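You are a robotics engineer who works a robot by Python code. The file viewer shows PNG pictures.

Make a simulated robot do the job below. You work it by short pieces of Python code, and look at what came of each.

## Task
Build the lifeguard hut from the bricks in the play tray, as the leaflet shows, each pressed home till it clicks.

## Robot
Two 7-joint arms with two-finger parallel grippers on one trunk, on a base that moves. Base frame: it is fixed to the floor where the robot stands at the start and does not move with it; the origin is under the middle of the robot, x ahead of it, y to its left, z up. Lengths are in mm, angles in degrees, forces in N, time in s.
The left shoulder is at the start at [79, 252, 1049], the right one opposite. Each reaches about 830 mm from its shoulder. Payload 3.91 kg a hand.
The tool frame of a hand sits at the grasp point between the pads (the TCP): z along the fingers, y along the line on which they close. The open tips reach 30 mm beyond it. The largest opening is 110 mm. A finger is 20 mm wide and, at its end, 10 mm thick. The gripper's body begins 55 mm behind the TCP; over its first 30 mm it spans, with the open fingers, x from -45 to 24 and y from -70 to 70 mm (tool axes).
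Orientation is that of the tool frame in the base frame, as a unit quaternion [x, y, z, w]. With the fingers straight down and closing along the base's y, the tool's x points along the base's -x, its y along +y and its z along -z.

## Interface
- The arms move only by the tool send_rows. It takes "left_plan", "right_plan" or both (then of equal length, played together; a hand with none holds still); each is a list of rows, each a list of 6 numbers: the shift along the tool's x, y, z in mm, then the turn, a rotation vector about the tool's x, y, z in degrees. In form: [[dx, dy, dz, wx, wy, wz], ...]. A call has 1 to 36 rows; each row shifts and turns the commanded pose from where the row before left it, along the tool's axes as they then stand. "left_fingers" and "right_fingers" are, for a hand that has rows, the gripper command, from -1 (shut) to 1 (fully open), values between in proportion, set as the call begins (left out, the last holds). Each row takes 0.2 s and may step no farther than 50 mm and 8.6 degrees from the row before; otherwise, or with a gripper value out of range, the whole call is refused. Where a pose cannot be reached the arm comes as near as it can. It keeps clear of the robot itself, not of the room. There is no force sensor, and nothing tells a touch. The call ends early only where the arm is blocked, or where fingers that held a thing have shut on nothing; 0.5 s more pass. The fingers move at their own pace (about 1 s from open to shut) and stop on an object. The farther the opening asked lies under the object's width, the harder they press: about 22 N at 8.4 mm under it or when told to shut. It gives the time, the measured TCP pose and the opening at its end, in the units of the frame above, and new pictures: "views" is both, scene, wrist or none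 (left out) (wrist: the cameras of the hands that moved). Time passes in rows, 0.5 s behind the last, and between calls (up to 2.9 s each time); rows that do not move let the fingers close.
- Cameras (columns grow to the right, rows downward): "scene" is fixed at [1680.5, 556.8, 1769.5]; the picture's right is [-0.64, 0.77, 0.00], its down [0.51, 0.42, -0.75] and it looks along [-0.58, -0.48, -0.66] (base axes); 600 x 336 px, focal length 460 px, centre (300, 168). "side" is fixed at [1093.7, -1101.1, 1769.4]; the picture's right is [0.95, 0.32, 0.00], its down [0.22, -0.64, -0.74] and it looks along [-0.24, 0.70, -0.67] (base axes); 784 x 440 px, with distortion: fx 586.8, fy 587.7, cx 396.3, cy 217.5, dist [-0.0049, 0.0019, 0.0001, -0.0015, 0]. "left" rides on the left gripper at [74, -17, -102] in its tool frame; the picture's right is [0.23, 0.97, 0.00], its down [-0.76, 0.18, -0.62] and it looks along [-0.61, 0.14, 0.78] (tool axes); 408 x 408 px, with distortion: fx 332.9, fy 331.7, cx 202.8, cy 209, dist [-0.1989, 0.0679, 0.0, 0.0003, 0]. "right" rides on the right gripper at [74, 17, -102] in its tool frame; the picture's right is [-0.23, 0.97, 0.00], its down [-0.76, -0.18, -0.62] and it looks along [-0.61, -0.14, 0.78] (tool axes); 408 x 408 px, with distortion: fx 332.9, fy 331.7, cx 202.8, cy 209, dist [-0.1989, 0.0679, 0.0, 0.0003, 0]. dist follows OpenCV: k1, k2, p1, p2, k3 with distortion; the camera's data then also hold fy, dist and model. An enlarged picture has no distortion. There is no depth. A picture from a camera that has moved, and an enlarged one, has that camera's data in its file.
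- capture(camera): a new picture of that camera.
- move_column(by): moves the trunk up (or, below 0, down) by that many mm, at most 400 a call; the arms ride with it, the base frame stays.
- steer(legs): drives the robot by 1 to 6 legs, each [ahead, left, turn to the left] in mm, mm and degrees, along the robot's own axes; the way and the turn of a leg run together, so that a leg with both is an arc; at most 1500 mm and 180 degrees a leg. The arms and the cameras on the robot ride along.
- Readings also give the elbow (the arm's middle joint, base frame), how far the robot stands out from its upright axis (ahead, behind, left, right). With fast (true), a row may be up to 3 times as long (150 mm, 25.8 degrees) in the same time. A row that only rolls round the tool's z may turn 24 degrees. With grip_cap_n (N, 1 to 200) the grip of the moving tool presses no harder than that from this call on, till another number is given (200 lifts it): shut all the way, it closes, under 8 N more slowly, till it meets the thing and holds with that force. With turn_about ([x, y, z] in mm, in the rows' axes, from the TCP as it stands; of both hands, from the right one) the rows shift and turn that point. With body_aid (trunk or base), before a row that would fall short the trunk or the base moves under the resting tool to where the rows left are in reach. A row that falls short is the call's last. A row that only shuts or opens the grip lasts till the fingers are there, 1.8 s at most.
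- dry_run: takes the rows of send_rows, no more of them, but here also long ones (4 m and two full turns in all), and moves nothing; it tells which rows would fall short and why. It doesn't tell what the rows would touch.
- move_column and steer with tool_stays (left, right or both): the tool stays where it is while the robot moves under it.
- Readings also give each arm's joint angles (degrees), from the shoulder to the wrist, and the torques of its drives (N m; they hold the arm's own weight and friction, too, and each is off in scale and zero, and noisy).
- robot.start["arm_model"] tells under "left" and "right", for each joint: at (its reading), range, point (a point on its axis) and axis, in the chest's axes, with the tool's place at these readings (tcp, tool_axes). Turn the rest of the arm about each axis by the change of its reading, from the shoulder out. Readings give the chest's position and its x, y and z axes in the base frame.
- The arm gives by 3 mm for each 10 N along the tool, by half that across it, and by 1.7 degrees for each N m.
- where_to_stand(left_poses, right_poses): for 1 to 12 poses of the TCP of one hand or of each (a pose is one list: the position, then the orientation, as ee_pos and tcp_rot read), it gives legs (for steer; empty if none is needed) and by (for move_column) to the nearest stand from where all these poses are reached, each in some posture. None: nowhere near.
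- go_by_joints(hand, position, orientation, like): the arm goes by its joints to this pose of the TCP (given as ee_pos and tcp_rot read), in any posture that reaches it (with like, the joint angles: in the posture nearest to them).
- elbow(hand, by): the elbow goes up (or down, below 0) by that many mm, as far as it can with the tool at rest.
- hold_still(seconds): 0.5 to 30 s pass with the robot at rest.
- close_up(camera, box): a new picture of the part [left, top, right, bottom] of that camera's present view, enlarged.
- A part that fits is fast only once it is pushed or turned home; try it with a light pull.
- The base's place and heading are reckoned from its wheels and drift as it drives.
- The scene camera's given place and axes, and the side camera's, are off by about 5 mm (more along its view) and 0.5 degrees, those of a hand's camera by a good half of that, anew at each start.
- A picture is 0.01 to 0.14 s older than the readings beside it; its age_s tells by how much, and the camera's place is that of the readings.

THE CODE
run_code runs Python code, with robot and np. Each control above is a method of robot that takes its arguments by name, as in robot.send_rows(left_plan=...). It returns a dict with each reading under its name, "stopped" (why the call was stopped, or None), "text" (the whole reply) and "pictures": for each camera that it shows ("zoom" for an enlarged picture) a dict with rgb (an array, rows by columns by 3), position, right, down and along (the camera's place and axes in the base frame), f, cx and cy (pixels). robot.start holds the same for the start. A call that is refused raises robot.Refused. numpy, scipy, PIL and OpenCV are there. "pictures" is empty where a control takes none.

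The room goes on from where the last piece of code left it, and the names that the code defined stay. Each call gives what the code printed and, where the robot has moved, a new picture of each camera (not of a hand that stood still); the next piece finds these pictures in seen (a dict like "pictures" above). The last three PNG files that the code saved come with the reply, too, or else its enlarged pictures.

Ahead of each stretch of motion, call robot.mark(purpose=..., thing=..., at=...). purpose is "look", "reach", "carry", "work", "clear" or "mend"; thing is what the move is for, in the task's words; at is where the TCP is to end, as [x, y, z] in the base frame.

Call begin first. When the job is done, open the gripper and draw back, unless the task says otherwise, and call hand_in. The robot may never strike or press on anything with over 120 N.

Request:
begin()

```text
The code runs in /workdir/runs/start0.
clock: 0.0
left_ee_pos: [477.1, 99.1, 1091.9]
left_tcp_rot: [-0.001, 1.0, 0.0, 0.001]
left_finger_gap: 109.9
left_joint angles: [138.3, 23.3, -69.4, 92.6, -73.1, 115.2, -104.2]
left_joint torques: [16.01, 0.71, 5.35, -0.29, 0.1, -0.15, 0.26]
left_elbow: [385.1, 355.8, 1142.5]
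right_ee_pos: [342.3, -261.8, 1046.4]
right_tcp_rot: [0.0, 1.0, 0.0, 0.0]
right_finger_gap: 109.9
right_joint angles: [131.1, 59.2, -58.5, 130.4, -59.7, 115.2, -100.6]
right_joint torques: [10.54, -1.61, 4.96, -1.61, 0.04, -0.03, 0.03]
right_elbow: [267.6, -523.4, 1092.1]
trunk travel left (down, up): [-311.0, 203.0]
robot x, y, heading: [-0.4, -0.6, 0.2]
stands out: [522.0, 314.0, 432.0, 597.0]
chest position: [61.3, -0.1, 1061.3]
chest axes: [[0.8385, 0.0, -0.5448], [0.0, 1.0, 0.0], [0.5448, 0.0, 0.8385]]
at 0 s; pictures: scene, right, left, side
```

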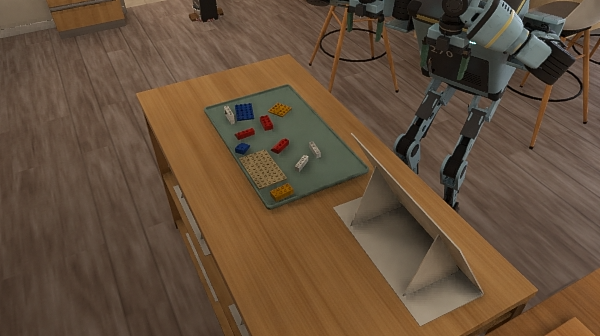

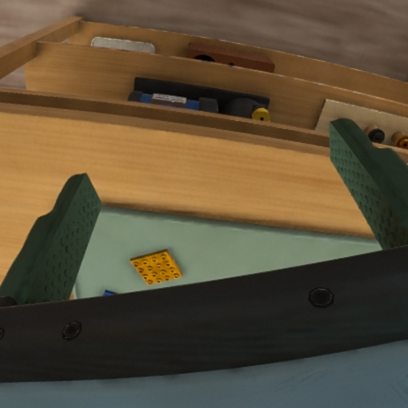

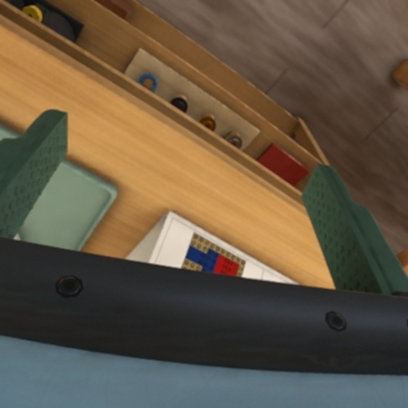

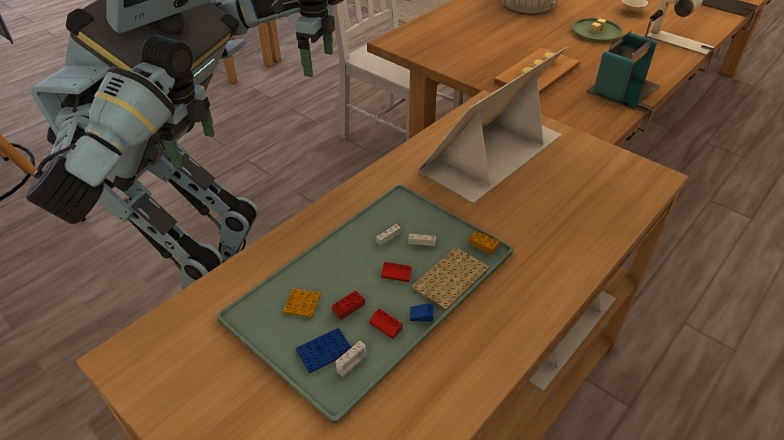

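```python
import json
from PIL import Image
s=robot.start
print({k:(v if k not in('pictures','text') else None) for k,v in s.items()})
for k,p in s['pictures'].items():
    print(k,{a:b for a,b in p.items() if a!='rgb'})
r=robot.close_up(camera='side',box=[260,190,520,390])
print(r['text']); print({a:b for a,b in r['pictures']['zoom'].items() if a!='rgb'}, r['pictures']['zoom']['rgb'].shape)
r=robot.close_up(camera='scene',box=[200,80,380,215])
r=robot.close_up(camera='left',box=[120,190,300,310])
```

```text
{'stopped': None, 'text': None, 'clock': 0.0, 'left_ee_pos': [477.1, 99.1, 1091.9], 'left_tcp_rot': [-0.001, 1.0, 0.0, 0.001], 'left_finger_gap': 109.9, 'left_joint angles': [138.3, 23.3, -69.4, 92.6, -73.1, 115.2, -104.2], 'left_joint torques': [16.01, 0.71, 5.35, -0.29, 0.1, -0.15, 0.26], 'left_elbow': [385.1, 355.8, 1142.5], 'right_ee_pos': [342.3, -261.8, 1046.4], 'right_tcp_rot': [0.0, 1.0, 0.0, 0.0], 'right_finger_gap': 109.9, 'right_joint angles': [131.1, 59.2, -58.5, 130.4, -59.7, 115.2, -100.6], 'right_joint torques': [10.54, -1.61, 4.96, -1.61, 0.04, -0.03, 0.03], 'right_elbow': [267.6, -523.4, 1092.1], 'trunk travel left (down, up)': [-311.0, 203.0], 'robot x, y, heading': [-0.4, -0.6, 0.2], 'stands out': [522.0, 314.0, 432.0, 597.0], 'chest position': [61.3, -0.1, 1061.3], 'chest axes': [[0.8385, 0.0, -0.5448], [0.0, 1.0, 0.0], [0.5448, 0.0, 0.8385]], 'pictures': None, 'arm_model': {'left': {'at': [138.34, 23.32, -69.42, 92.65, -73.12, 115.16, -104.24], 'range': [[-66.0, 170.0], [-23.0, 147.0], [-147.0, 147.0], [2.0, 144.0], [-164.0, 164.0], [-115.0, 115.0], [-172.0, 172.0]], 'point': [[20.0, 182.0, 0.0], [20.0, 252.0, 0.0], [80.9, 291.5, 68.5], [222.7, 357.9, 243.6], [236.6, 282.4, 311.9], [227.3, 99.2, 411.8], [257.2, 99.2, 365.7]], 'axis': [[0.0, -1.0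, 0.0], [-0.7471, 0.0, 0.6647], [-0.6104, -0.3958, -0.6861], [0.7919, -0.3228, -0.5183], [0.0445, 0.8771, -0.4782], [0.8127, 0.2466, 0.5279], [-0.5448, 0.0001, 0.8386]], 'slides': [False, False, False, False, False, False, False], 'tcp': [330.8, 99.1, 252.5], 'tool_axes': [[-0.8386, -0.0006, -0.5448], [-0.0005, 1.0, -0.0005], [0.5448, -0.0001, -0.8386]]}, 'right': {'at': [131.14, 59.19, -58.51, 130.42, -59.66, 115.16, -100.6], 'range': [[-66.0, 170.0], [-23.0, 147.0], [-147.0, 147.0], [2.0, 144.0], [-164.0, 164.0], [-115.0, 115.0], [-172.0, 172.0]], 'point': [[20.0, -182.0, 0.0], [20.0, -252.0, 0.0], [58.5, -337.7, 33.6], [154.6, -524.7, 138.4], [158.5, -448.4, 207.1], [139.3, -262.6, 300.7], [169.3, -262.6, 254.6]], 'axis': [[0.0, -1.0, 0.0], [0.6578, 0.0, -0.7532], [0.3858, -0.8589, 0.337], [-0.8988, -0.2676, 0.3471], [-0.0918, 0.8894, 0.4478], [-0.8239, 0.1847, -0.5358], [0.5452, 0.0003, -0.8383]], 'slides': [False, False, False, False, False, False, False], 'tcp': [242.9, -262.6, 141.4], 'tool_axes': [[-0.8383, 0.0007, -0.5452], [0.0005, 1.0, 0.0006], [0.5452, 0.0003, -0.8383]]}}}
scene {'position': array([1680.5,  556.8, 1769.5]), 'right': array([-0.6364,  0.7714,  0.    ]), 'down': array([ 0.5082,  0.4193, -0.7523]), 'along': array([-0.5803, -0.4787, -0.6588]), 'f': 460.2, 'cx': 300.0, 'cy': 168.0, 'age_s': 0.093}
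right {'position': array([ 269.2, -246.1, 1148.9]), 'right': array([ 0.2272,  0.9739, -0.0016]), 'down': array([ 0.7618, -0.1767,  0.6232]), 'along': array([ 0.6067, -0.1428, -0.782 ]), 'f': 332.9, 'cx': 202.8, 'cy': 209.0, 'fy': 331.7, 'dist': array([-0.1989,  0.0679,  0.    ,  0.0003,  0.    ]), 'model': 'radial', 'age_s': 0.051}
left {'position': array([ 403. ,   83.8, 1194.4]), 'right': array([-2.274e-01,  9.738e-01, -2.000e-04]), 'down': array([0.7609, 0.178 , 0.6239]), 'along': array([ 0.6076,  0.1418, -0.7815]), 'f': 332.9, 'cx': 202.8, 'cy': 209.0, 'fy': 331.7, 'dist': array([-0.1989,  0.0679,  0.    ,  0.0003,  0.    ]), 'model': 'radial', 'age_s': 0.052}
side {'position': array([ 1093.7, -1101.1,  1769.4]), 'right': array([0.9463, 0.3234, 0.    ]), 'down': array([ 0.218 , -0.638 , -0.7385]), 'along': array([-0.2388,  0.6989, -0.6742]), 'f': 586.8, 'cx': 396.3, 'cy': 217.5, 'fy': 587.7, 'dist': array([-0.0049,  0.0019,  0.0001, -0.0015,  0.    ]), 'model': 'radial', 'age_s': 0.086}
2.22 times; it has an f, cx and cy of its own
{'position': array([ 1093.7, -1101.1,  1769.4]), 'right': array([0.9463, 0.3234, 0.    ]), 'down': array([ 0.218 , -0.638 , -0.7385]), 'along': array([-0.2388,  0.6989, -0.6742]), 'f': 1301.7, 'cx': 405.4, 'cy': 60.8, 'age_s': 0.086} (443, 784, 3)
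at 0 s; pictures: 002_zoom.png, 003_zoom.png, 004_zoom.png
```

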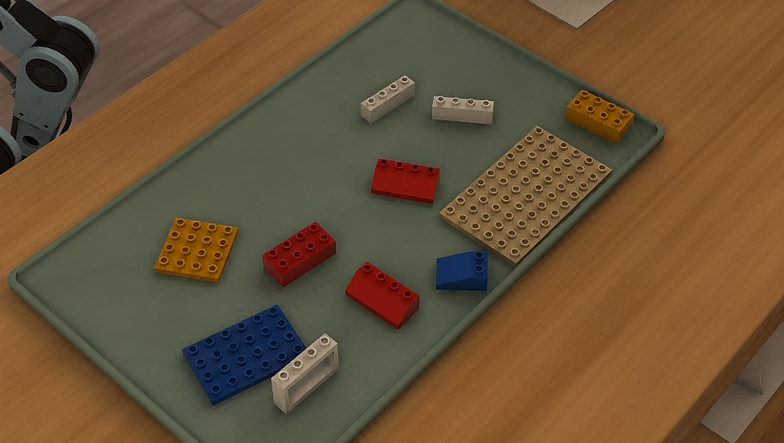

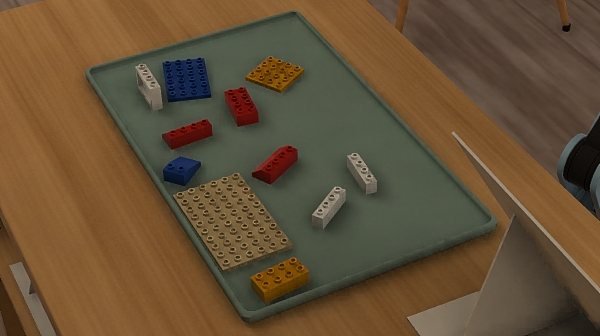

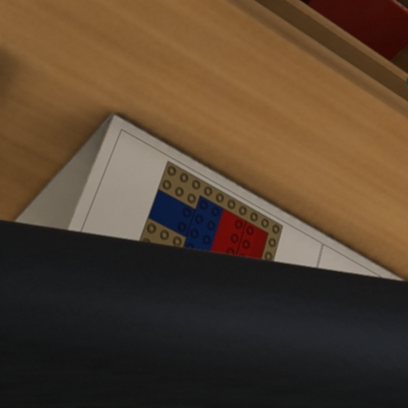

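```python
import cv2
from scipy.spatial.transform import Rotation as Rot
def camR(p):
    R=np.array([p['right'],p['down'],p['along']],float).T
    u,_,vt=np.linalg.svd(R); return u@vt
def ray(p,u,v):
    fy=p.get('fy',p['f'])
    if 'dist' in p and p['dist'] is not None:
        K=np.array([[p['f'],0,p['cx']],[0,fy,p['cy']],[0,0,1.]])
        x,y=cv2.undistortPointsIter(np.array([[[u,v]]],float),K,np.array(p['dist'],float),None,None,(3,50,1e-9))[0,0]
    else:
        x=(u-p['cx'])/p['f']; y=(v-p['cy'])/fy
    d=camR(p)@np.array([x,y,1.]); return np.array(p['position'],float),d/np.linalg.norm(d)
def proj(p,X):
    X=np.atleast_2d(np.array(X,float)); c=(X-np.array(p['position']))@camR(p)
    x=c[:,0]/c[:,2]; y=c[:,1]/c[:,2]
    if 'dist' in p and p['dist'] is not None:
        k1,k2,p1,p2,k3=p['dist']; r2=x*x+y*y; s=1+k1*r2+k2*r2*r2+k3*r2**3
        x,y=x*s+2*p1*x*y+p2*(r2+2*x*x), y*s+p1*(r2+2*y*y)+2*p2*x*y
    return np.stack([p['f']*x+p['cx'],p.get('fy',p['f'])*y+p['cy']],1)
def onz(p,u,v,z):
    o,d=ray(p,u,v); return o+d*(z-o[2])/d[2]
def tri(*obs):
    A=np.zeros((3,3));b=np.zeros(3);rs=[]
    for p,u,v in obs:
        o,d=ray(p,u,v); M=np.eye(3)-np.outer(d,d); A+=M;b+=M@o; rs.append((o,M))
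    X=np.linalg.solve(A,b); return X,[round(float(np.linalg.norm(M@(X-o))),1) for o,M in rs]
np.set_printoptions(precision=2,suppress=True,linewidth=150)
P0=robot.start['pictures']
sc,sd,Lc,Rc=P0['scene'],P0['side'],P0['left'],P0['right']
def zoom(cam,box): return robot.close_up(camera=cam,box=list(box))['pictures']['zoom']
def save(im,name): Image.fromarray(np.asarray(im).astype(np.uint8)).save(name)
print('tray corners')
for a,b in [((205,108),(338,419)),((290,85),(219,318)),((368,171),(401,186)),((269,209),(513,250))]:
    print(tri((sc,*a),(sd,*b)))
print('table')
for a,b in [((289,54),(78,360)),((537,291),(515,93))]:
    print(tri((sc,*a),(sd,*b)))
print('leaflet')
for a,b in [((350,132),(479,101)),((460,252),(567,46)),((333,208),(475,201)),((420,325),(561,134))]:
    print(tri((sc,*a),(sd,*b)))
z1=zoom('side',[400,30,600,210]); z2=zoom('scene',[320,120,500,330])
```

```text
tray corners
(array([ 813.03, -629.44,  807.3 ]), [13.5, 13.5])
(array([ 485.99, -494.62,  800.5 ]), [16.2, 16.2])
(array([714.43,  29.46, 801.75]), [9.1, 9.1])
(array([1032.63, -104.58,  797.38]), [10.0, 10.0])
table
(array([ 280.2 , -672.83,  796.48]), [13.5, 13.5])
(array([892.96, 577.34, 836.03]), [39.6, 39.6])
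leaflet
(array([ 890.31,   60.85, 1071.72]), [7.8, 7.8])
(array([1048.85,  435.6 , 1053.72]), [4.3, 4.3])
(array([910.36,  37.15, 797.55]), [8.8, 8.8])
(array([1080.72,  411.99,  796.76]), [7.9, 7.9])
at 0 s; pictures: 005_zoom.png, 006_zoom.png
```

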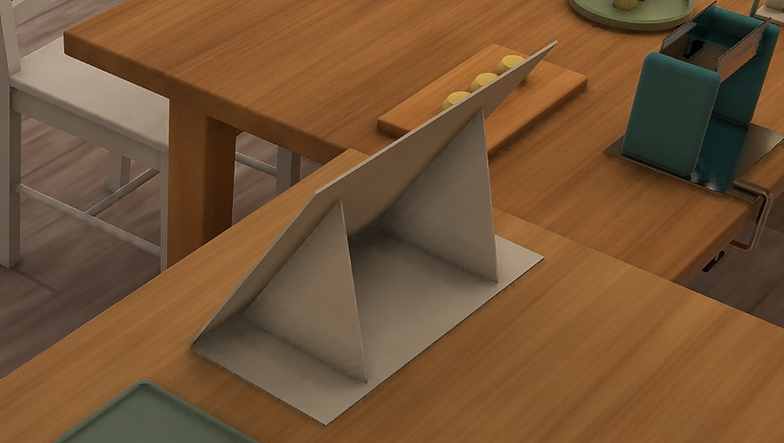

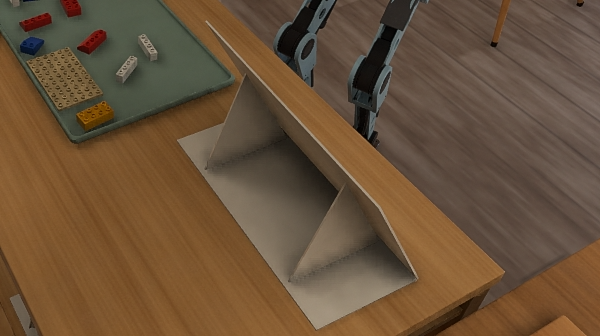

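```python
for uv in [(420,172),(475,201),(561,134),(688,178),(78,360),(338,419),(219,318),(401,186),(513,250),(450,278)]:
    print(uv,onz(sd,*uv,797))
for uv in [(484,294),(333,208),(420,325),(537,291),(289,54),(136,93),(264,170)]:
    print(uv,onz(sc,*uv,797))
last=robot.start
def pose(h,r=None):
    r=r or last
    return np.array(r[h+'_ee_pos'],float),Rot.from_quat(r[h+'_tcp_rot']).as_matrix()
CAM={}
for h in('left','right'):
    p,R=pose(h); c=P0[h]
    CAM[h]=(R.T@(c['position']-p),R.T@camR(c)); print(h,CAM[h])
def fakecam(h,p,R):
    t,Q=CAM[h]; M=R@Q; c=dict(P0[h]); c.update(position=p+R@t,right=M[:,0],down=M[:,1],along=M[:,2]); return c
leaf=np.array([[890,61,1065],[1049,436,1060],[915,482,797],[750,105,797]],float)
p,R=pose('left')
for th,yaw in [(-40,0),(-45,0),(-45,8),(-50,8),(-50,12)]:
    R2=Rot.from_euler('z',yaw,degrees=True).as_matrix()@R@Rot.from_euler('y',th,degrees=True).as_matrix()
    w=p-190*R[:,2]; p2=w+190*R2[:,2]+np.array([-40,30,-40])
    c=fakecam('left',p2,R2); print(th,yaw,p2,c['position'],proj(c,leaf).round().tolist())
```

```text
(420, 172) [751.    98.72 797.  ]
(475, 201) [918.21  30.1  797.  ]
(561, 134) [1087.31  403.4   797.  ]
(688, 178) [1433.95  305.38  797.  ]
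(78, 360) [ 297.45 -680.54  797.  ]
(338, 419) [ 823.3  -631.39  797.  ]
(219, 318) [ 501.86 -503.16  797.  ]
(401, 186) [721.5  26.1 797. ]
(513, 250) [1041.55 -111.22  797.  ]
(450, 278) [ 925.59 -242.09  797.  ]
(484, 294) [898.26 494.37 797.  ]
(333, 208) [899.28  37.16 797.  ]
(420, 325) [1071.94  413.87  797.  ]
(537, 291) [807.16 591.39 797.  ]
(289, 54) [ 258.23 -680.31  797.  ]
(136, 93) [ 889.15 -933.87  797.  ]
(264, 170) [ 904.5  -232.32  797.  ]
left (array([  73.93,  -15.15, -102.65]), array([[ 0.23, -0.76, -0.61],
       [ 0.97,  0.18,  0.14],
       [-0.  , -0.62,  0.78]]))
right (array([  73.1,   15.7, -102.5]), array([[-0.23, -0.76, -0.61],
       [ 0.97, -0.18, -0.14],
       [ 0.  , -0.62,  0.78]]))
-40 0 [ 559.14  129.34 1096.6 ] [ 436.5   113.95 1127.47] [[113.0, 218.0], [310.0, 260.0], [375.0, 120.0], [190.0, -8.0]]
-45 0 [ 571.34  129.37 1107.82] [ 446.47  113.97 1127.88] [[118.0, 188.0], [317.0, 233.0], [388.0, 92.0], [199.0, -49.0]]
-45 8 [ 569.99  148.1  1107.82] [ 448.48  115.47 1127.88] [[69.0, 178.0], [270.0, 227.0], [342.0, 91.0], [162.0, -63.0]]
-50 8 [ 581.05  149.68 1120.06] [ 458.29  116.87 1129.16] [[73.0, 146.0], [277.0, 199.0], [355.0, 60.0], [168.0, -118.0]]
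-50 12 [ 579.27  159.7  1120.06] [ 459.09  118.4  1129.16] [[47.0, 140.0], [253.0, 195.0], [332.0, 59.0], [147.0, -131.0]]
at 0 s; pictures: none, as the robot has not moved
```

```python
def Rz(a): return Rot.from_euler('z',a,degrees=True).as_matrix()
def Ry(a): return Rot.from_euler('y',a,degrees=True).as_matrix()
def Rx(a): return Rot.from_euler('x',a,degrees=True).as_matrix()
RD=np.diag([-1.,1,-1])
def rows_between(poses):
    out=[]
    for (p0,R0),(p1,R1) in zip(poses[:-1],poses[1:]):
        out.append([float(x) for x in np.r_[R0.T@(p1-p0),Rot.from_matrix(R0.T@R1).as_rotvec(degrees=True)]])
    return out
def seg(p0,R0,p1,R1,step=35,ang=7,n=None,ease=True):
    rv=Rot.from_matrix(R0.T@R1).as_rotvec(degrees=True)
    k=1.5 if ease else 1
    if n is None: n=int(max(1,np.ceil(k*np.linalg.norm(p1-p0)/step),np.ceil(k*np.linalg.norm(rv)/ang)))
    out=[]
    for i in range(1,n+1):
        t=i/n
        if ease: t=3*t*t-2*t**3
        out.append((p0+(p1-p0)*t,R0@Rot.from_rotvec(rv*t,degrees=True).as_matrix()))
    return out
p,R=pose('left')
for th,yaw,p2 in [(-32,0,(500,150,1150)),(-32,-3,(500,170,1160)),(-33,0,(480,140,1160)),(-35,0,(480,140,1140))]:
    R2=Rz(yaw)@RD@Ry(th); p2=np.array(p2,float)
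    c=fakecam('left',p2,R2); print(th,yaw,p2,c['position'],proj(c,leaf).round().tolist())
    print(robot.dry_run(left_plan=rows_between([(p,R)]+seg(p,R,p2,R2)))['text'])
```

```text
-32 0 [ 500.  150. 1150.] [ 382.91  134.85 1197.88] [[104.0, 224.0], [287.0, 271.0], [336.0, 142.0], [169.0, 36.0]]
every row is in reach
-32 -3 [ 500.  170. 1160.] [ 382.28  161.   1207.88] [[106.0, 219.0], [294.0, 266.0], [341.0, 134.0], [165.0, 32.0]]
every row is in reach
-33 0 [ 480.  140. 1160.] [ 362.09  124.85 1205.83] [[113.0, 218.0], [288.0, 264.0], [337.0, 139.0], [176.0, 37.0]]
every row is in reach
-35 0 [ 480.  140. 1140.] [ 360.57  124.85 1181.68] [[112.0, 221.0], [288.0, 264.0], [340.0, 138.0], [175.0, 36.0]]
every row is in reach
at 0 s; pictures: scene, side
```

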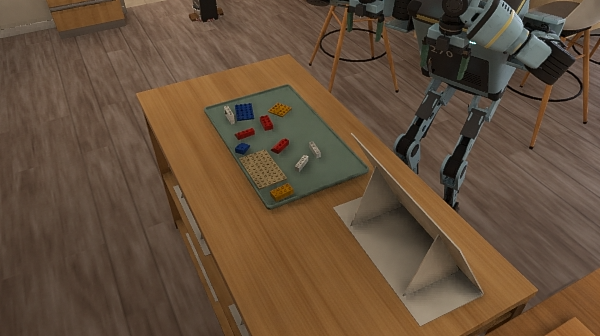

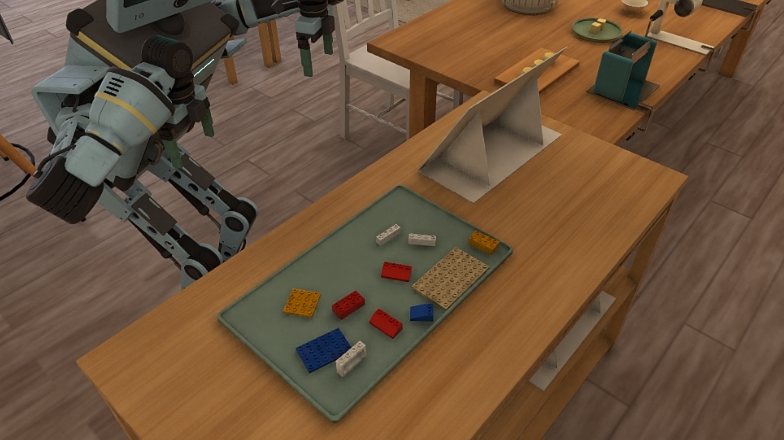

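```python
p,R=pose('left')
R2=Rz(5)@RD@Ry(-36.5); p2=np.array([480,150,1160.])
print(proj(fakecam('left',p2,R2),leaf).round().tolist())
robot.mark(purpose='look',thing='leaflet',at=p2.tolist())
last=robot.send_rows(left_plan=rows_between([(p,R)]+seg(p,R,p2,R2,ang=8)))
print(last['text'])
LF=zoom('left',[70,0,330,260])
```

```text
[[88.0, 196.0], [261.0, 246.0], [316.0, 124.0], [158.0, 13.0]]
clock: 1.8
left_ee_pos: [479.2, 150.0, 1160.2]
left_tcp_rot: [-0.041, 0.949, 0.013, 0.311]
left_finger_gap: 109.9
left_joint angles: [154.5, 36.2, -76.8, 112.1, -90.3, 103.9, -100.7]
left_joint torques: [13.19, -0.6, 4.75, -2.81, -0.42, -0.25, 0.23]
left_elbow: [321.9, 424.9, 1203.7]
right_ee_pos: [342.2, -261.8, 1046.5]
right_tcp_rot: [0.001, 1.0, 0.0, 0.0]
right_finger_gap: 109.9
right_joint angles: [131.2, 59.2, -58.5, 130.4, -59.6, 115.2, -100.6]
right_joint torques: [10.44, -1.7, 5.0, -1.61, 0.08, 0.02, 0.03]
right_elbow: [267.6, -523.4, 1092.1]
left joints allow a turn about the tool's z of: [70.0, -270.0]
trunk travel left (down, up): [-311.0, 203.0]
robot x, y, heading: [-0.4, -0.6, 0.2]
stands out: [511.0, 314.0, 494.0, 597.0]
chest position: [61.3, -0.1, 1060.8]
chest axes: [[0.8383, 0.0, -0.5451], [0.0, 1.0, 0.0], [0.5451, 0.0, 0.8383]]
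at 2 s; pictures: scene, left, side, 013_zoom.png
```

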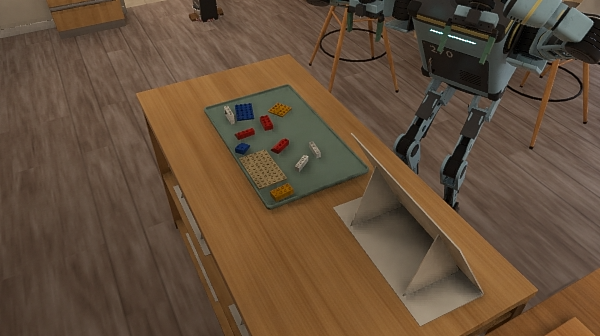

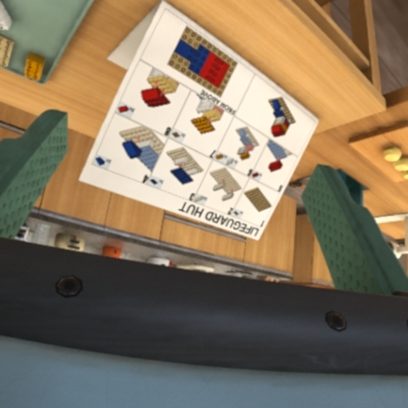

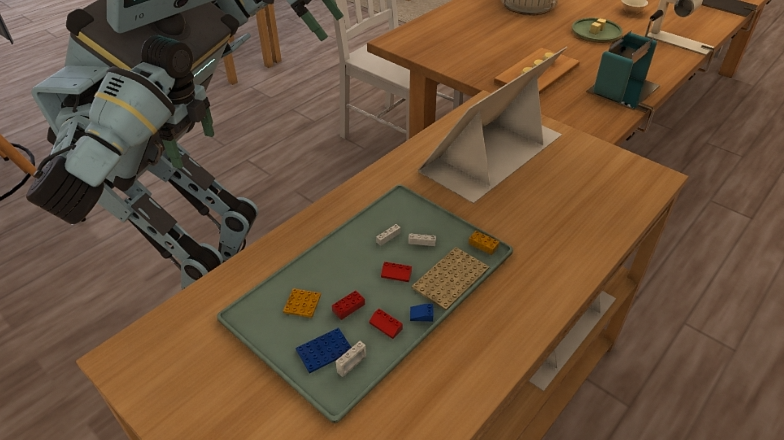

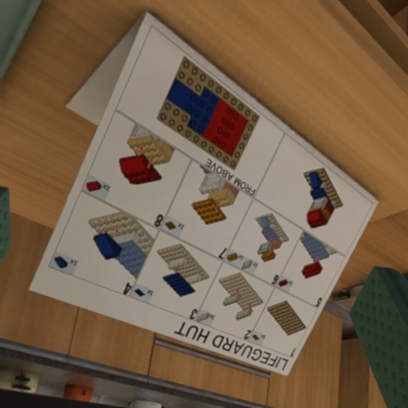

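```python
tiles=[]
for x in range(70,310,52):
    for y in range(0,230,52):
        tiles.append(zoom('left',[x,y,x+68,y+68]))
print(len(tiles),tiles[0]['f'],tiles[12]['f'])
cor=np.array([(288,376),(30,290),(147,12),(379,202)],np.float32) # TL,TR,BR,BL in LF
W,H=1640,1300
Hm=cv2.getPerspectiveTransform(np.array([(0,0),(W,0),(W,H),(0,H)],np.float32),cor)
uu,vv=np.meshgrid(np.arange(W),np.arange(H)); q=np.stack([uu,vv,np.ones_like(uu)],-1)@Hm.T; q=q[...,:2]/q[...,2:]
xn=(q[...,0]-LF['cx'])/LF['f']; yn=(q[...,1]-LF['cy'])/LF['f']
acc=np.zeros((H,W,3));ws=np.zeros((H,W))
for t in tiles+[LF]:
    u=(xn*t['f']+t['cx']-0.5).astype(np.float32); v=(yn*t['f']+t['cy']-.5).astype(np.float32)
    w=np.clip(np.minimum(np.minimum(u,407-u),np.minimum(v,407-v)),0,30)*(1e-3 if t is LF else 1)
    acc+=cv2.remap(t['rgb'],u,v,cv2.INTER_CUBIC)*w[...,None]; ws+=w
LEAF=np.clip(acc/np.maximum(ws,1e-9)[...,None]*1.4,0,255).astype(np.uint8)
save(LEAF,'leaf.png')
```

```text
25 1568.9 1923.8
at 2 s; pictures: leaf.png
```

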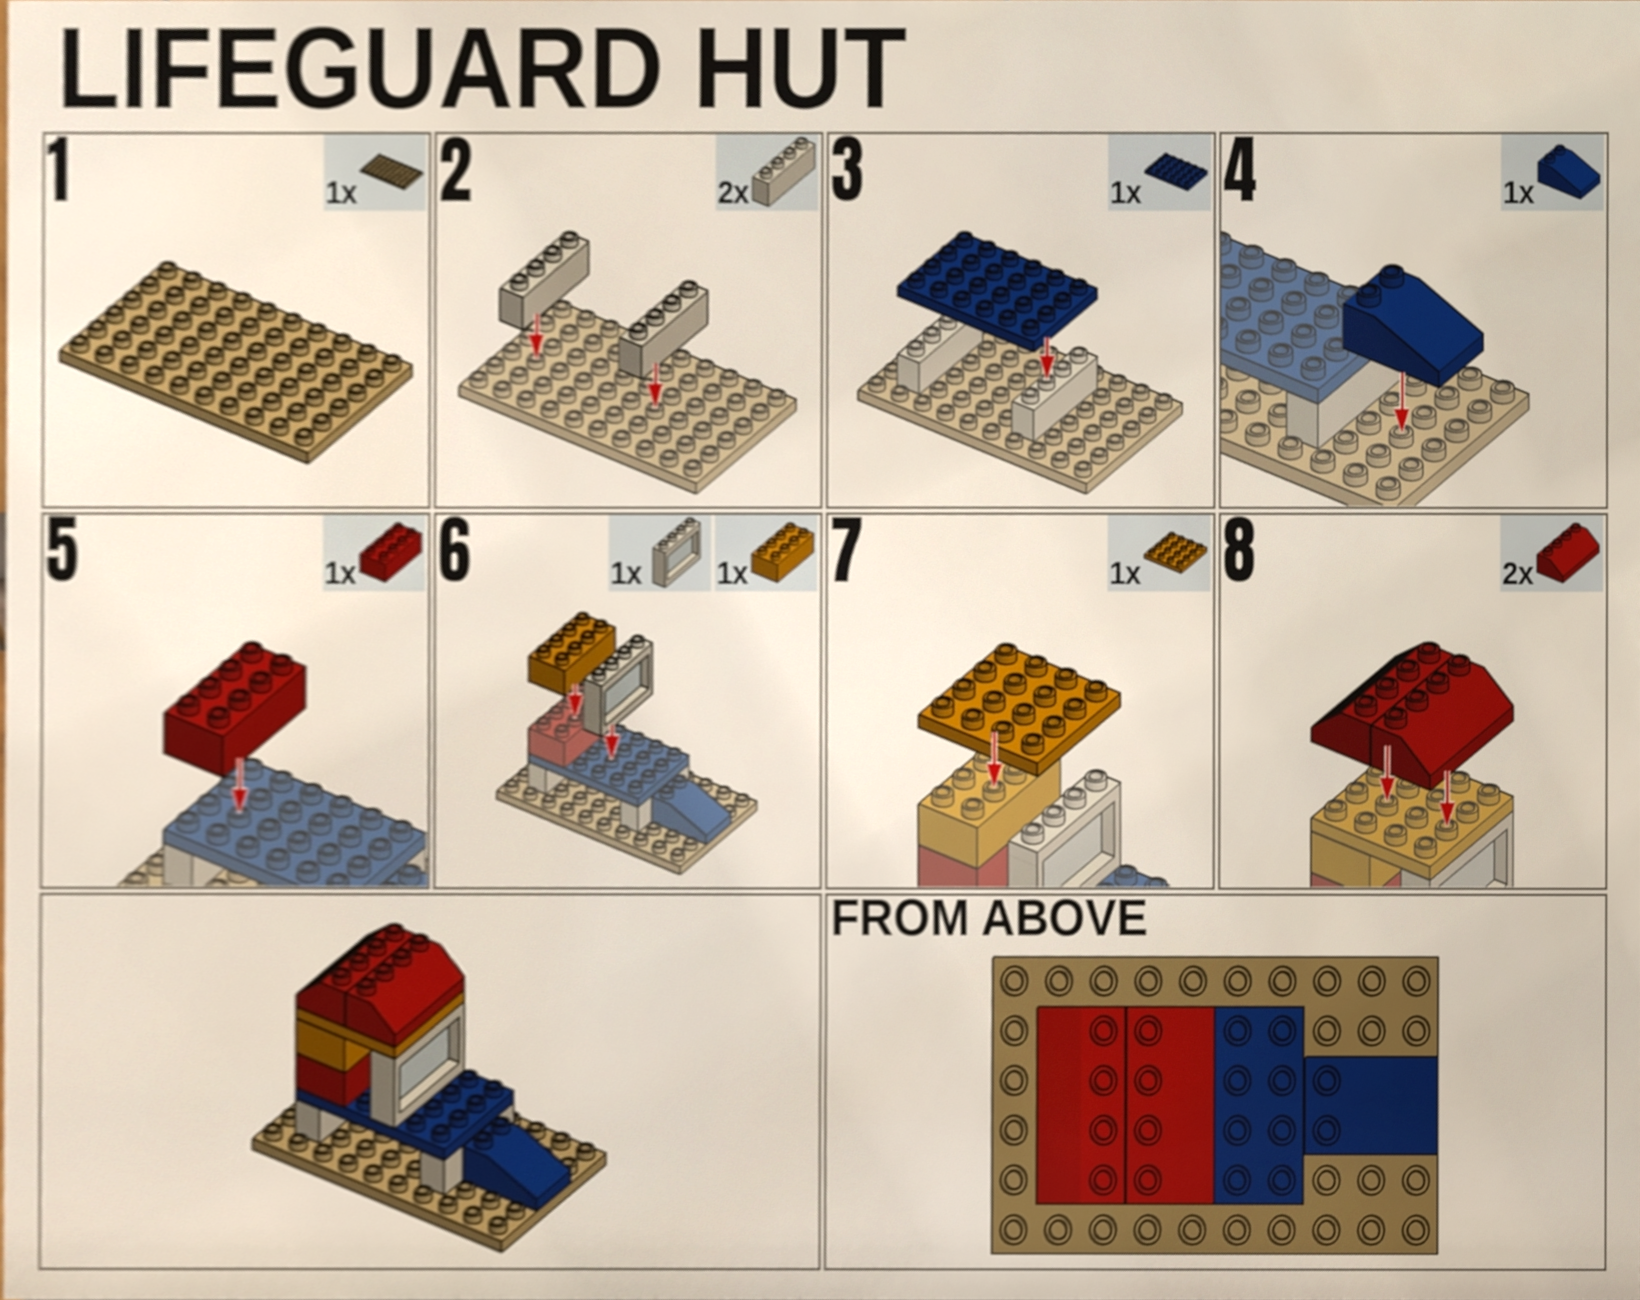

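```python
def crop(im,b,s): return cv2.resize(im[b[1]:b[3],b[0]:b[2]],None,fx=s,fy=s,interpolation=cv2.INTER_CUBIC)
save(crop(LEAF,(830,130,1610,510),2),'a.png')
save(np.hstack([crop(LEAF,(436,514,822,888),2.2),crop(LEAF,(236,896,622,1270),2.2)]),'b.png')
```

```text
at 2 s; pictures: a.png, b.png
```

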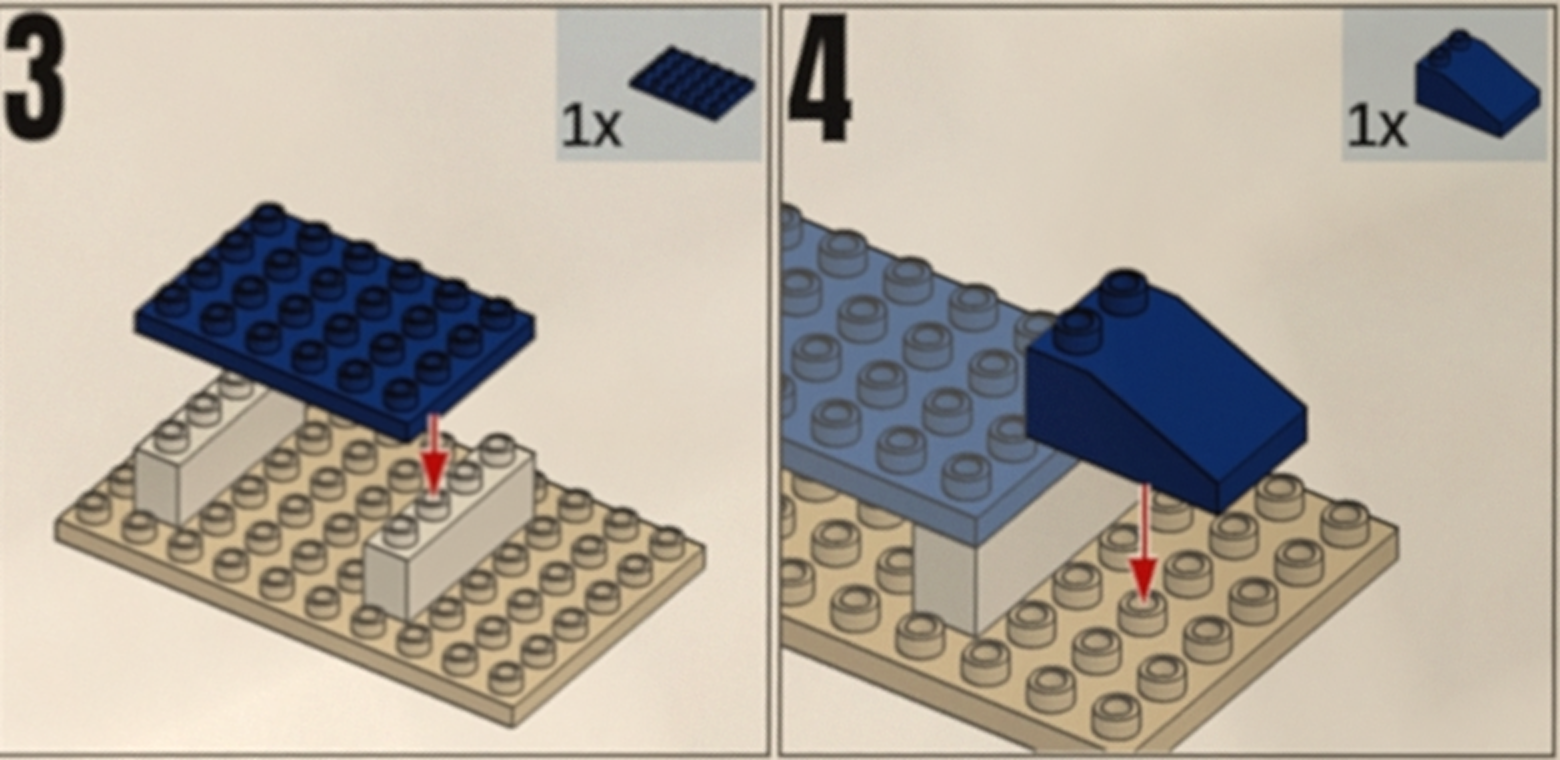

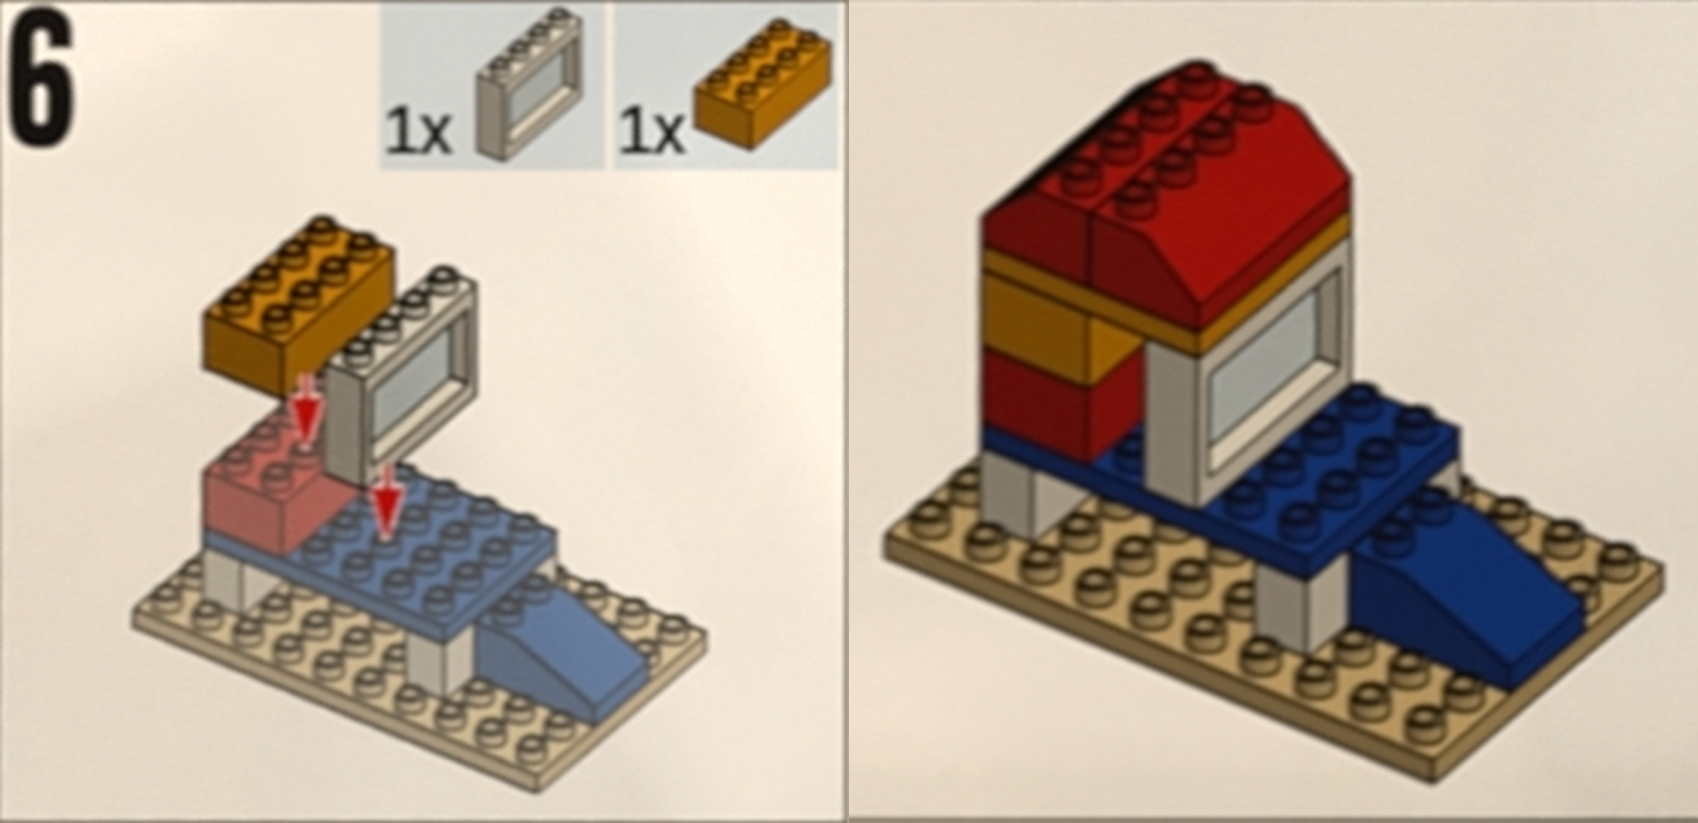

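```python
def mosaic(cam,box,scale=5.5):
    base=robot.capture(camera=cam)['pictures'][cam]
    Hh,Ww=base['rgb'].shape[:2]; bw,bh=Ww/scale,Hh/scale
    nx=int(max(1,np.ceil((box[2]-box[0]-bw)/(bw*0.85))+1)); ny=int(max(1,np.ceil((box[3]-box[1]-bh)/(bh*0.85))+1))
    ts=[]
    for x in np.linspace(box[0],max(box[0],box[2]-bw),nx):
        for y in np.linspace(box[1],max(box[1],box[3]-bh),ny):
            ts.append(zoom(cam,[int(x),int(y),int(min(Ww,x+bw)),int(min(Hh,y+bh))]))
    Rm=camR(base); pts=[]
    for u,v in [(box[0],box[1]),(box[2],box[1]),(box[0],box[3]),(box[2],box[3])]:
        d=Rm.T@ray(base,u,v)[1]; pts.append(d[:2]/d[2])
    pts=np.array(pts); lo=pts.min(0); hi=pts.max(0); f=base['f']*scale
    W,H=np.ceil((hi-lo)*f).astype(int); cx,cy=-lo*f
    uu,vv=np.meshgrid(np.arange(W),np.arange(H)); xn=(uu-cx)/f; yn=(vv-cy)/f
    acc=np.zeros((H,W,3));ws=np.zeros((H,W))
    for t in ts:
        h,w_=t['rgb'].shape[:2]
        u=(xn*t['f']+t['cx']-.5).astype(np.float32); v=(yn*t['f']+t['cy']-.5).astype(np.float32)
        w=np.clip(np.minimum(np.minimum(u,w_-1-u),np.minimum(v,h-1-v)),0,30)
        acc+=cv2.remap(t['rgb'],u,v,cv2.INTER_CUBIC)*w[...,None]; ws+=w
    im=np.clip(acc/np.maximum(ws,1e-9)[...,None],0,255).astype(np.uint8)
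    t=ts[0]
    return dict(rgb=im,position=t['position'],right=t['right'],down=t['down'],along=t['along'],f=f,cx=cx,cy=cy)
def bright(im,g=1.5): return np.clip(255*(im/255.)**0.8*g*0.85,0,255).astype(np.uint8)
SD=mosaic('side',[270,210,520,390],6); SC=mosaic('scene',[212,92,332,208],6)
save(bright(SD['rgb']),'sd.png'); save(bright(SC['rgb']),'sc.png'); print(SD['rgb'].shape,SC['rgb'].shape)
```

```text
(1080, 1502, 3) (697, 721, 3)
at 2 s; pictures: sd.png, sc.png
```

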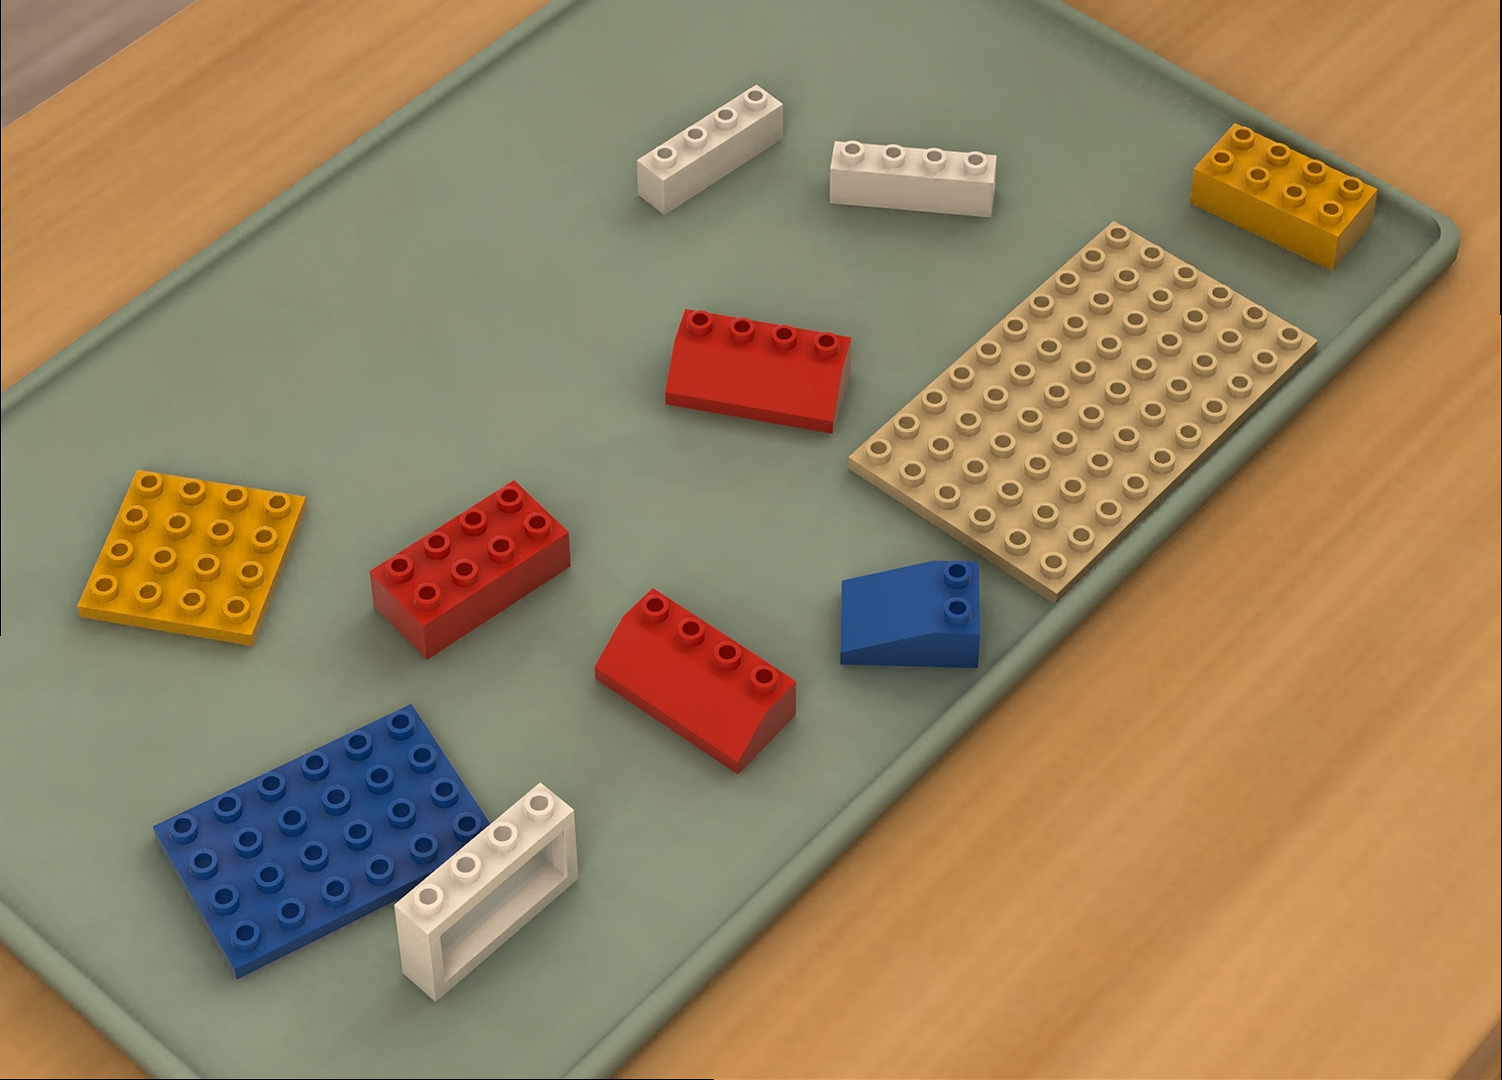

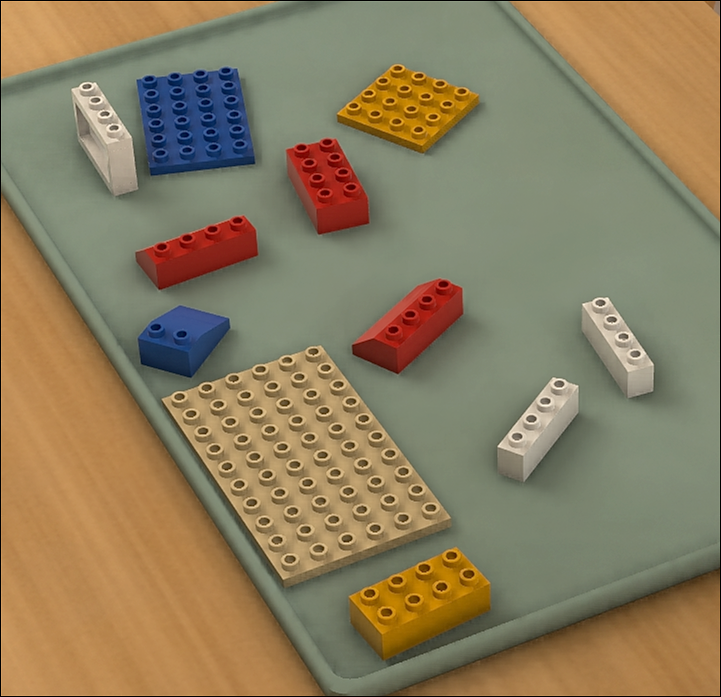

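```python
from scipy.optimize import least_squares
from scipy.ndimage import map_coordinates, gaussian_filter
PITCH=16.;SH=4.5
# part: ni (model x), nj (model y), height, stud columns
PART={'base':(10,6,6.4,None),'w1':(1,4,19.2,None),'w2':(1,4,19.2,None),'deck':(6,4,6.4,None),'ramp':(3,2,19.2,[0]),
'red':(2,4,19.2,None),'org':(2,4,19.2,None),'win':(1,4,38.4,None),'opl':(4,4,6.4,None),'s1':(2,4,19.2,[0]),'s2':(2,4,19.2,[0])}
def stud(n,i,j):
    ni,nj,h,_=PART[n]; return np.array([(i-(ni-1)/2)*PITCH,(j-(nj-1)/2)*PITCH,h+SH])
OBS={'base':[((9,0),(878,448),(314,352)),((9,5),(1053,563),(179,397)),((0,5),(1290,334),(289,560)),((0,0),(1118,233),(429,508))],
'w1':[((0,0),(664,153),(600,302)),((0,3),(755,95),(634,354))],
'w2':[((0,0),(852,148),(558,384)),((0,3),(975,159),(516,436))],
'org':[((1,0),(1222,158),(452,555)),((1,3),(1331,209),(370,593)),((0,3),(1351,185),(386,612)),((0,0),(1242,134),(469,574))],
's1':[((0,0),(700,319),(442,285)),((0,3),(827,341),(395,330))],
's2':[((0,0),(654,605),(237,221)),((0,3),(763,676),(161,247))],
'ramp':[((0,0),(957,571),(181,334)),((0,1),(957,608),(156,328))],
'red':[((0,0),(399,566),(327,142)),((0,3),(509,496),(351,187)),((1,3),(537,522),(325,193)),((1,0),(427,593),(301,148))],
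'opl':[((0,0),(149,482),(462,92)),((0,3),(278,502),(418,131)),((3,3),(235,607),(354,107)),((3,0),(104,584),(398,68))],
'deck':[((5,0),(182,826),(227,71)),((0,0),(400,722),(241,145)),((0,3),(467,824),(162,153)),((5,3),(245,933),(149,79))],
'win':[((0,0),(427,896),(87,86)),((0,3),(539,803),(114,127))]}
names=list(OBS)
def adj(c,d):
    c=dict(c); M=Rot.from_rotvec(d[3:],degrees=True).as_matrix()@camR(c)
    c.update(position=np.array(c['position'])+d[:3],right=M[:,0],down=M[:,1],along=M[:,2]); return c
x0=[]
for n in names:
    A=np.array([stud(n,*o[0]) for o in OBS[n]]); B=np.array([onz(SD,*o[1],800+A[0,2]) for o in OBS[n]])
    a=A[1]-A[0]; b=B[1]-B[0]; yaw=np.degrees(np.arctan2(b[1],b[0])-np.arctan2(a[1],a[0]))
    t=B.mean(0)-Rz(yaw)@A.mean(0); x0+=[t[0],t[1],yaw,0]
def res(x):
    c1=adj(SD,x[:6]);c2=adj(SC,x[6:12]);z=x[12];s=x[13]; r=list(x[:12]/np.array([5,5,5,.5,.5,.5]*2))
    for k,n in enumerate(names):
        q=x[14+4*k:18+4*k]; r.append(q[3]/(0.01 if PART[n][2]<7 else 3))
        for ij,a,b in OBS[n]:
            X=Rz(q[2])@stud(n,*ij)*s+[q[0],q[1],z+q[3]]
            r+=list((proj(c1,X)[0]-a)/.6)+list((proj(c2,X)[0]-b)/.6)
    return np.array(r)
S=least_squares(res,np.r_[np.zeros(12),800,1,x0]); x=S.x
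print(np.std(S.fun),x[:6],x[6:12],x[12],x[13]*16)
for k,n in enumerate(names): print(n,x[14+4*k:18+4*k])
```

```text
0.6757877845169163 [-1.52  0.55 -2.92 -0.32  0.05  0.32] [ 1.52 -0.55  2.92  0.28 -0.77  0.18] 779.6568965304194 16.083327331359662
base [ 919.08 -239.83 -112.17   -0.  ]
w1 [ 744.07 -164.56  -28.42    0.35]
w2 [ 824.95 -154.57  -78.28    0.41]
org [ 964.27 -116.2  -106.65    0.02]
s1 [ 800.8  -269.41  -83.32   -0.01]
s2 [ 826.59 -411.1  -109.79    0.37]
ramp [ 887.67 -359.3  -163.      0.1 ]
red [ 735.75 -391.25  -30.03    0.31]
opl [ 637.92 -413.29  -82.76    0.  ]
deck [ 731.63 -506.6  -129.49   -0.  ]
win [ 795.26 -518.49  -24.61    0.74]
at 2 s; pictures: none, as the robot has not moved
```

```python
EST={n:x[14+4*k:17+4*k].copy() for k,n in enumerate(names)}
def Q(R): return Rot.from_matrix(R).as_quat().tolist()
def tool(yaw): return Rz(yaw)@RD
def pl(p,R): return [float(v) for v in p]+Q(R)
for yaw in (-112,-22,68):
  for h in('left','right'):
    ps=[pl((935,-200,820),tool(yaw)),pl((900,-290,820),tool(yaw)),pl((935,-200,930),tool(yaw))]
    r=robot.where_to_stand(**{h+'_poses':ps}); print(h,yaw,r['text'])
a=zoom('scene',[360,60,520,230]); b=zoom('side',[60,120,330,330])
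save(bright(a['rgb']),'a.png'); save(bright(b['rgb']),'b.png')
c=zoom('right',[110,230,200,310]); RC0=c; save(bright(c['rgb']),'c.png')
```

```text
left -112 legs: [[225.0, 0.0, 0.0], [0.0, 0.0, -90.0]]
by: 0.0
right -112 legs: [[300.0, 150.0, 0.0], [0.0, 0.0, 15.0]]
by: 0.0
left -22 legs: [[225.0, 0.0, 0.0], [0.0, 0.0, -90.0]]
by: 0.0
right -22 legs: [[300.0, 150.0, 0.0], [0.0, 0.0, 15.0]]
by: 0.0
left 68 legs: [[225.0, 0.0, 0.0], [0.0, 0.0, -90.0]]
by: 0.0
right 68 legs: [[300.0, 150.0, 0.0], [0.0, 0.0, 15.0]]
by: 0.0
at 2 s; pictures: scene, side, a.png, b.png, c.png
```

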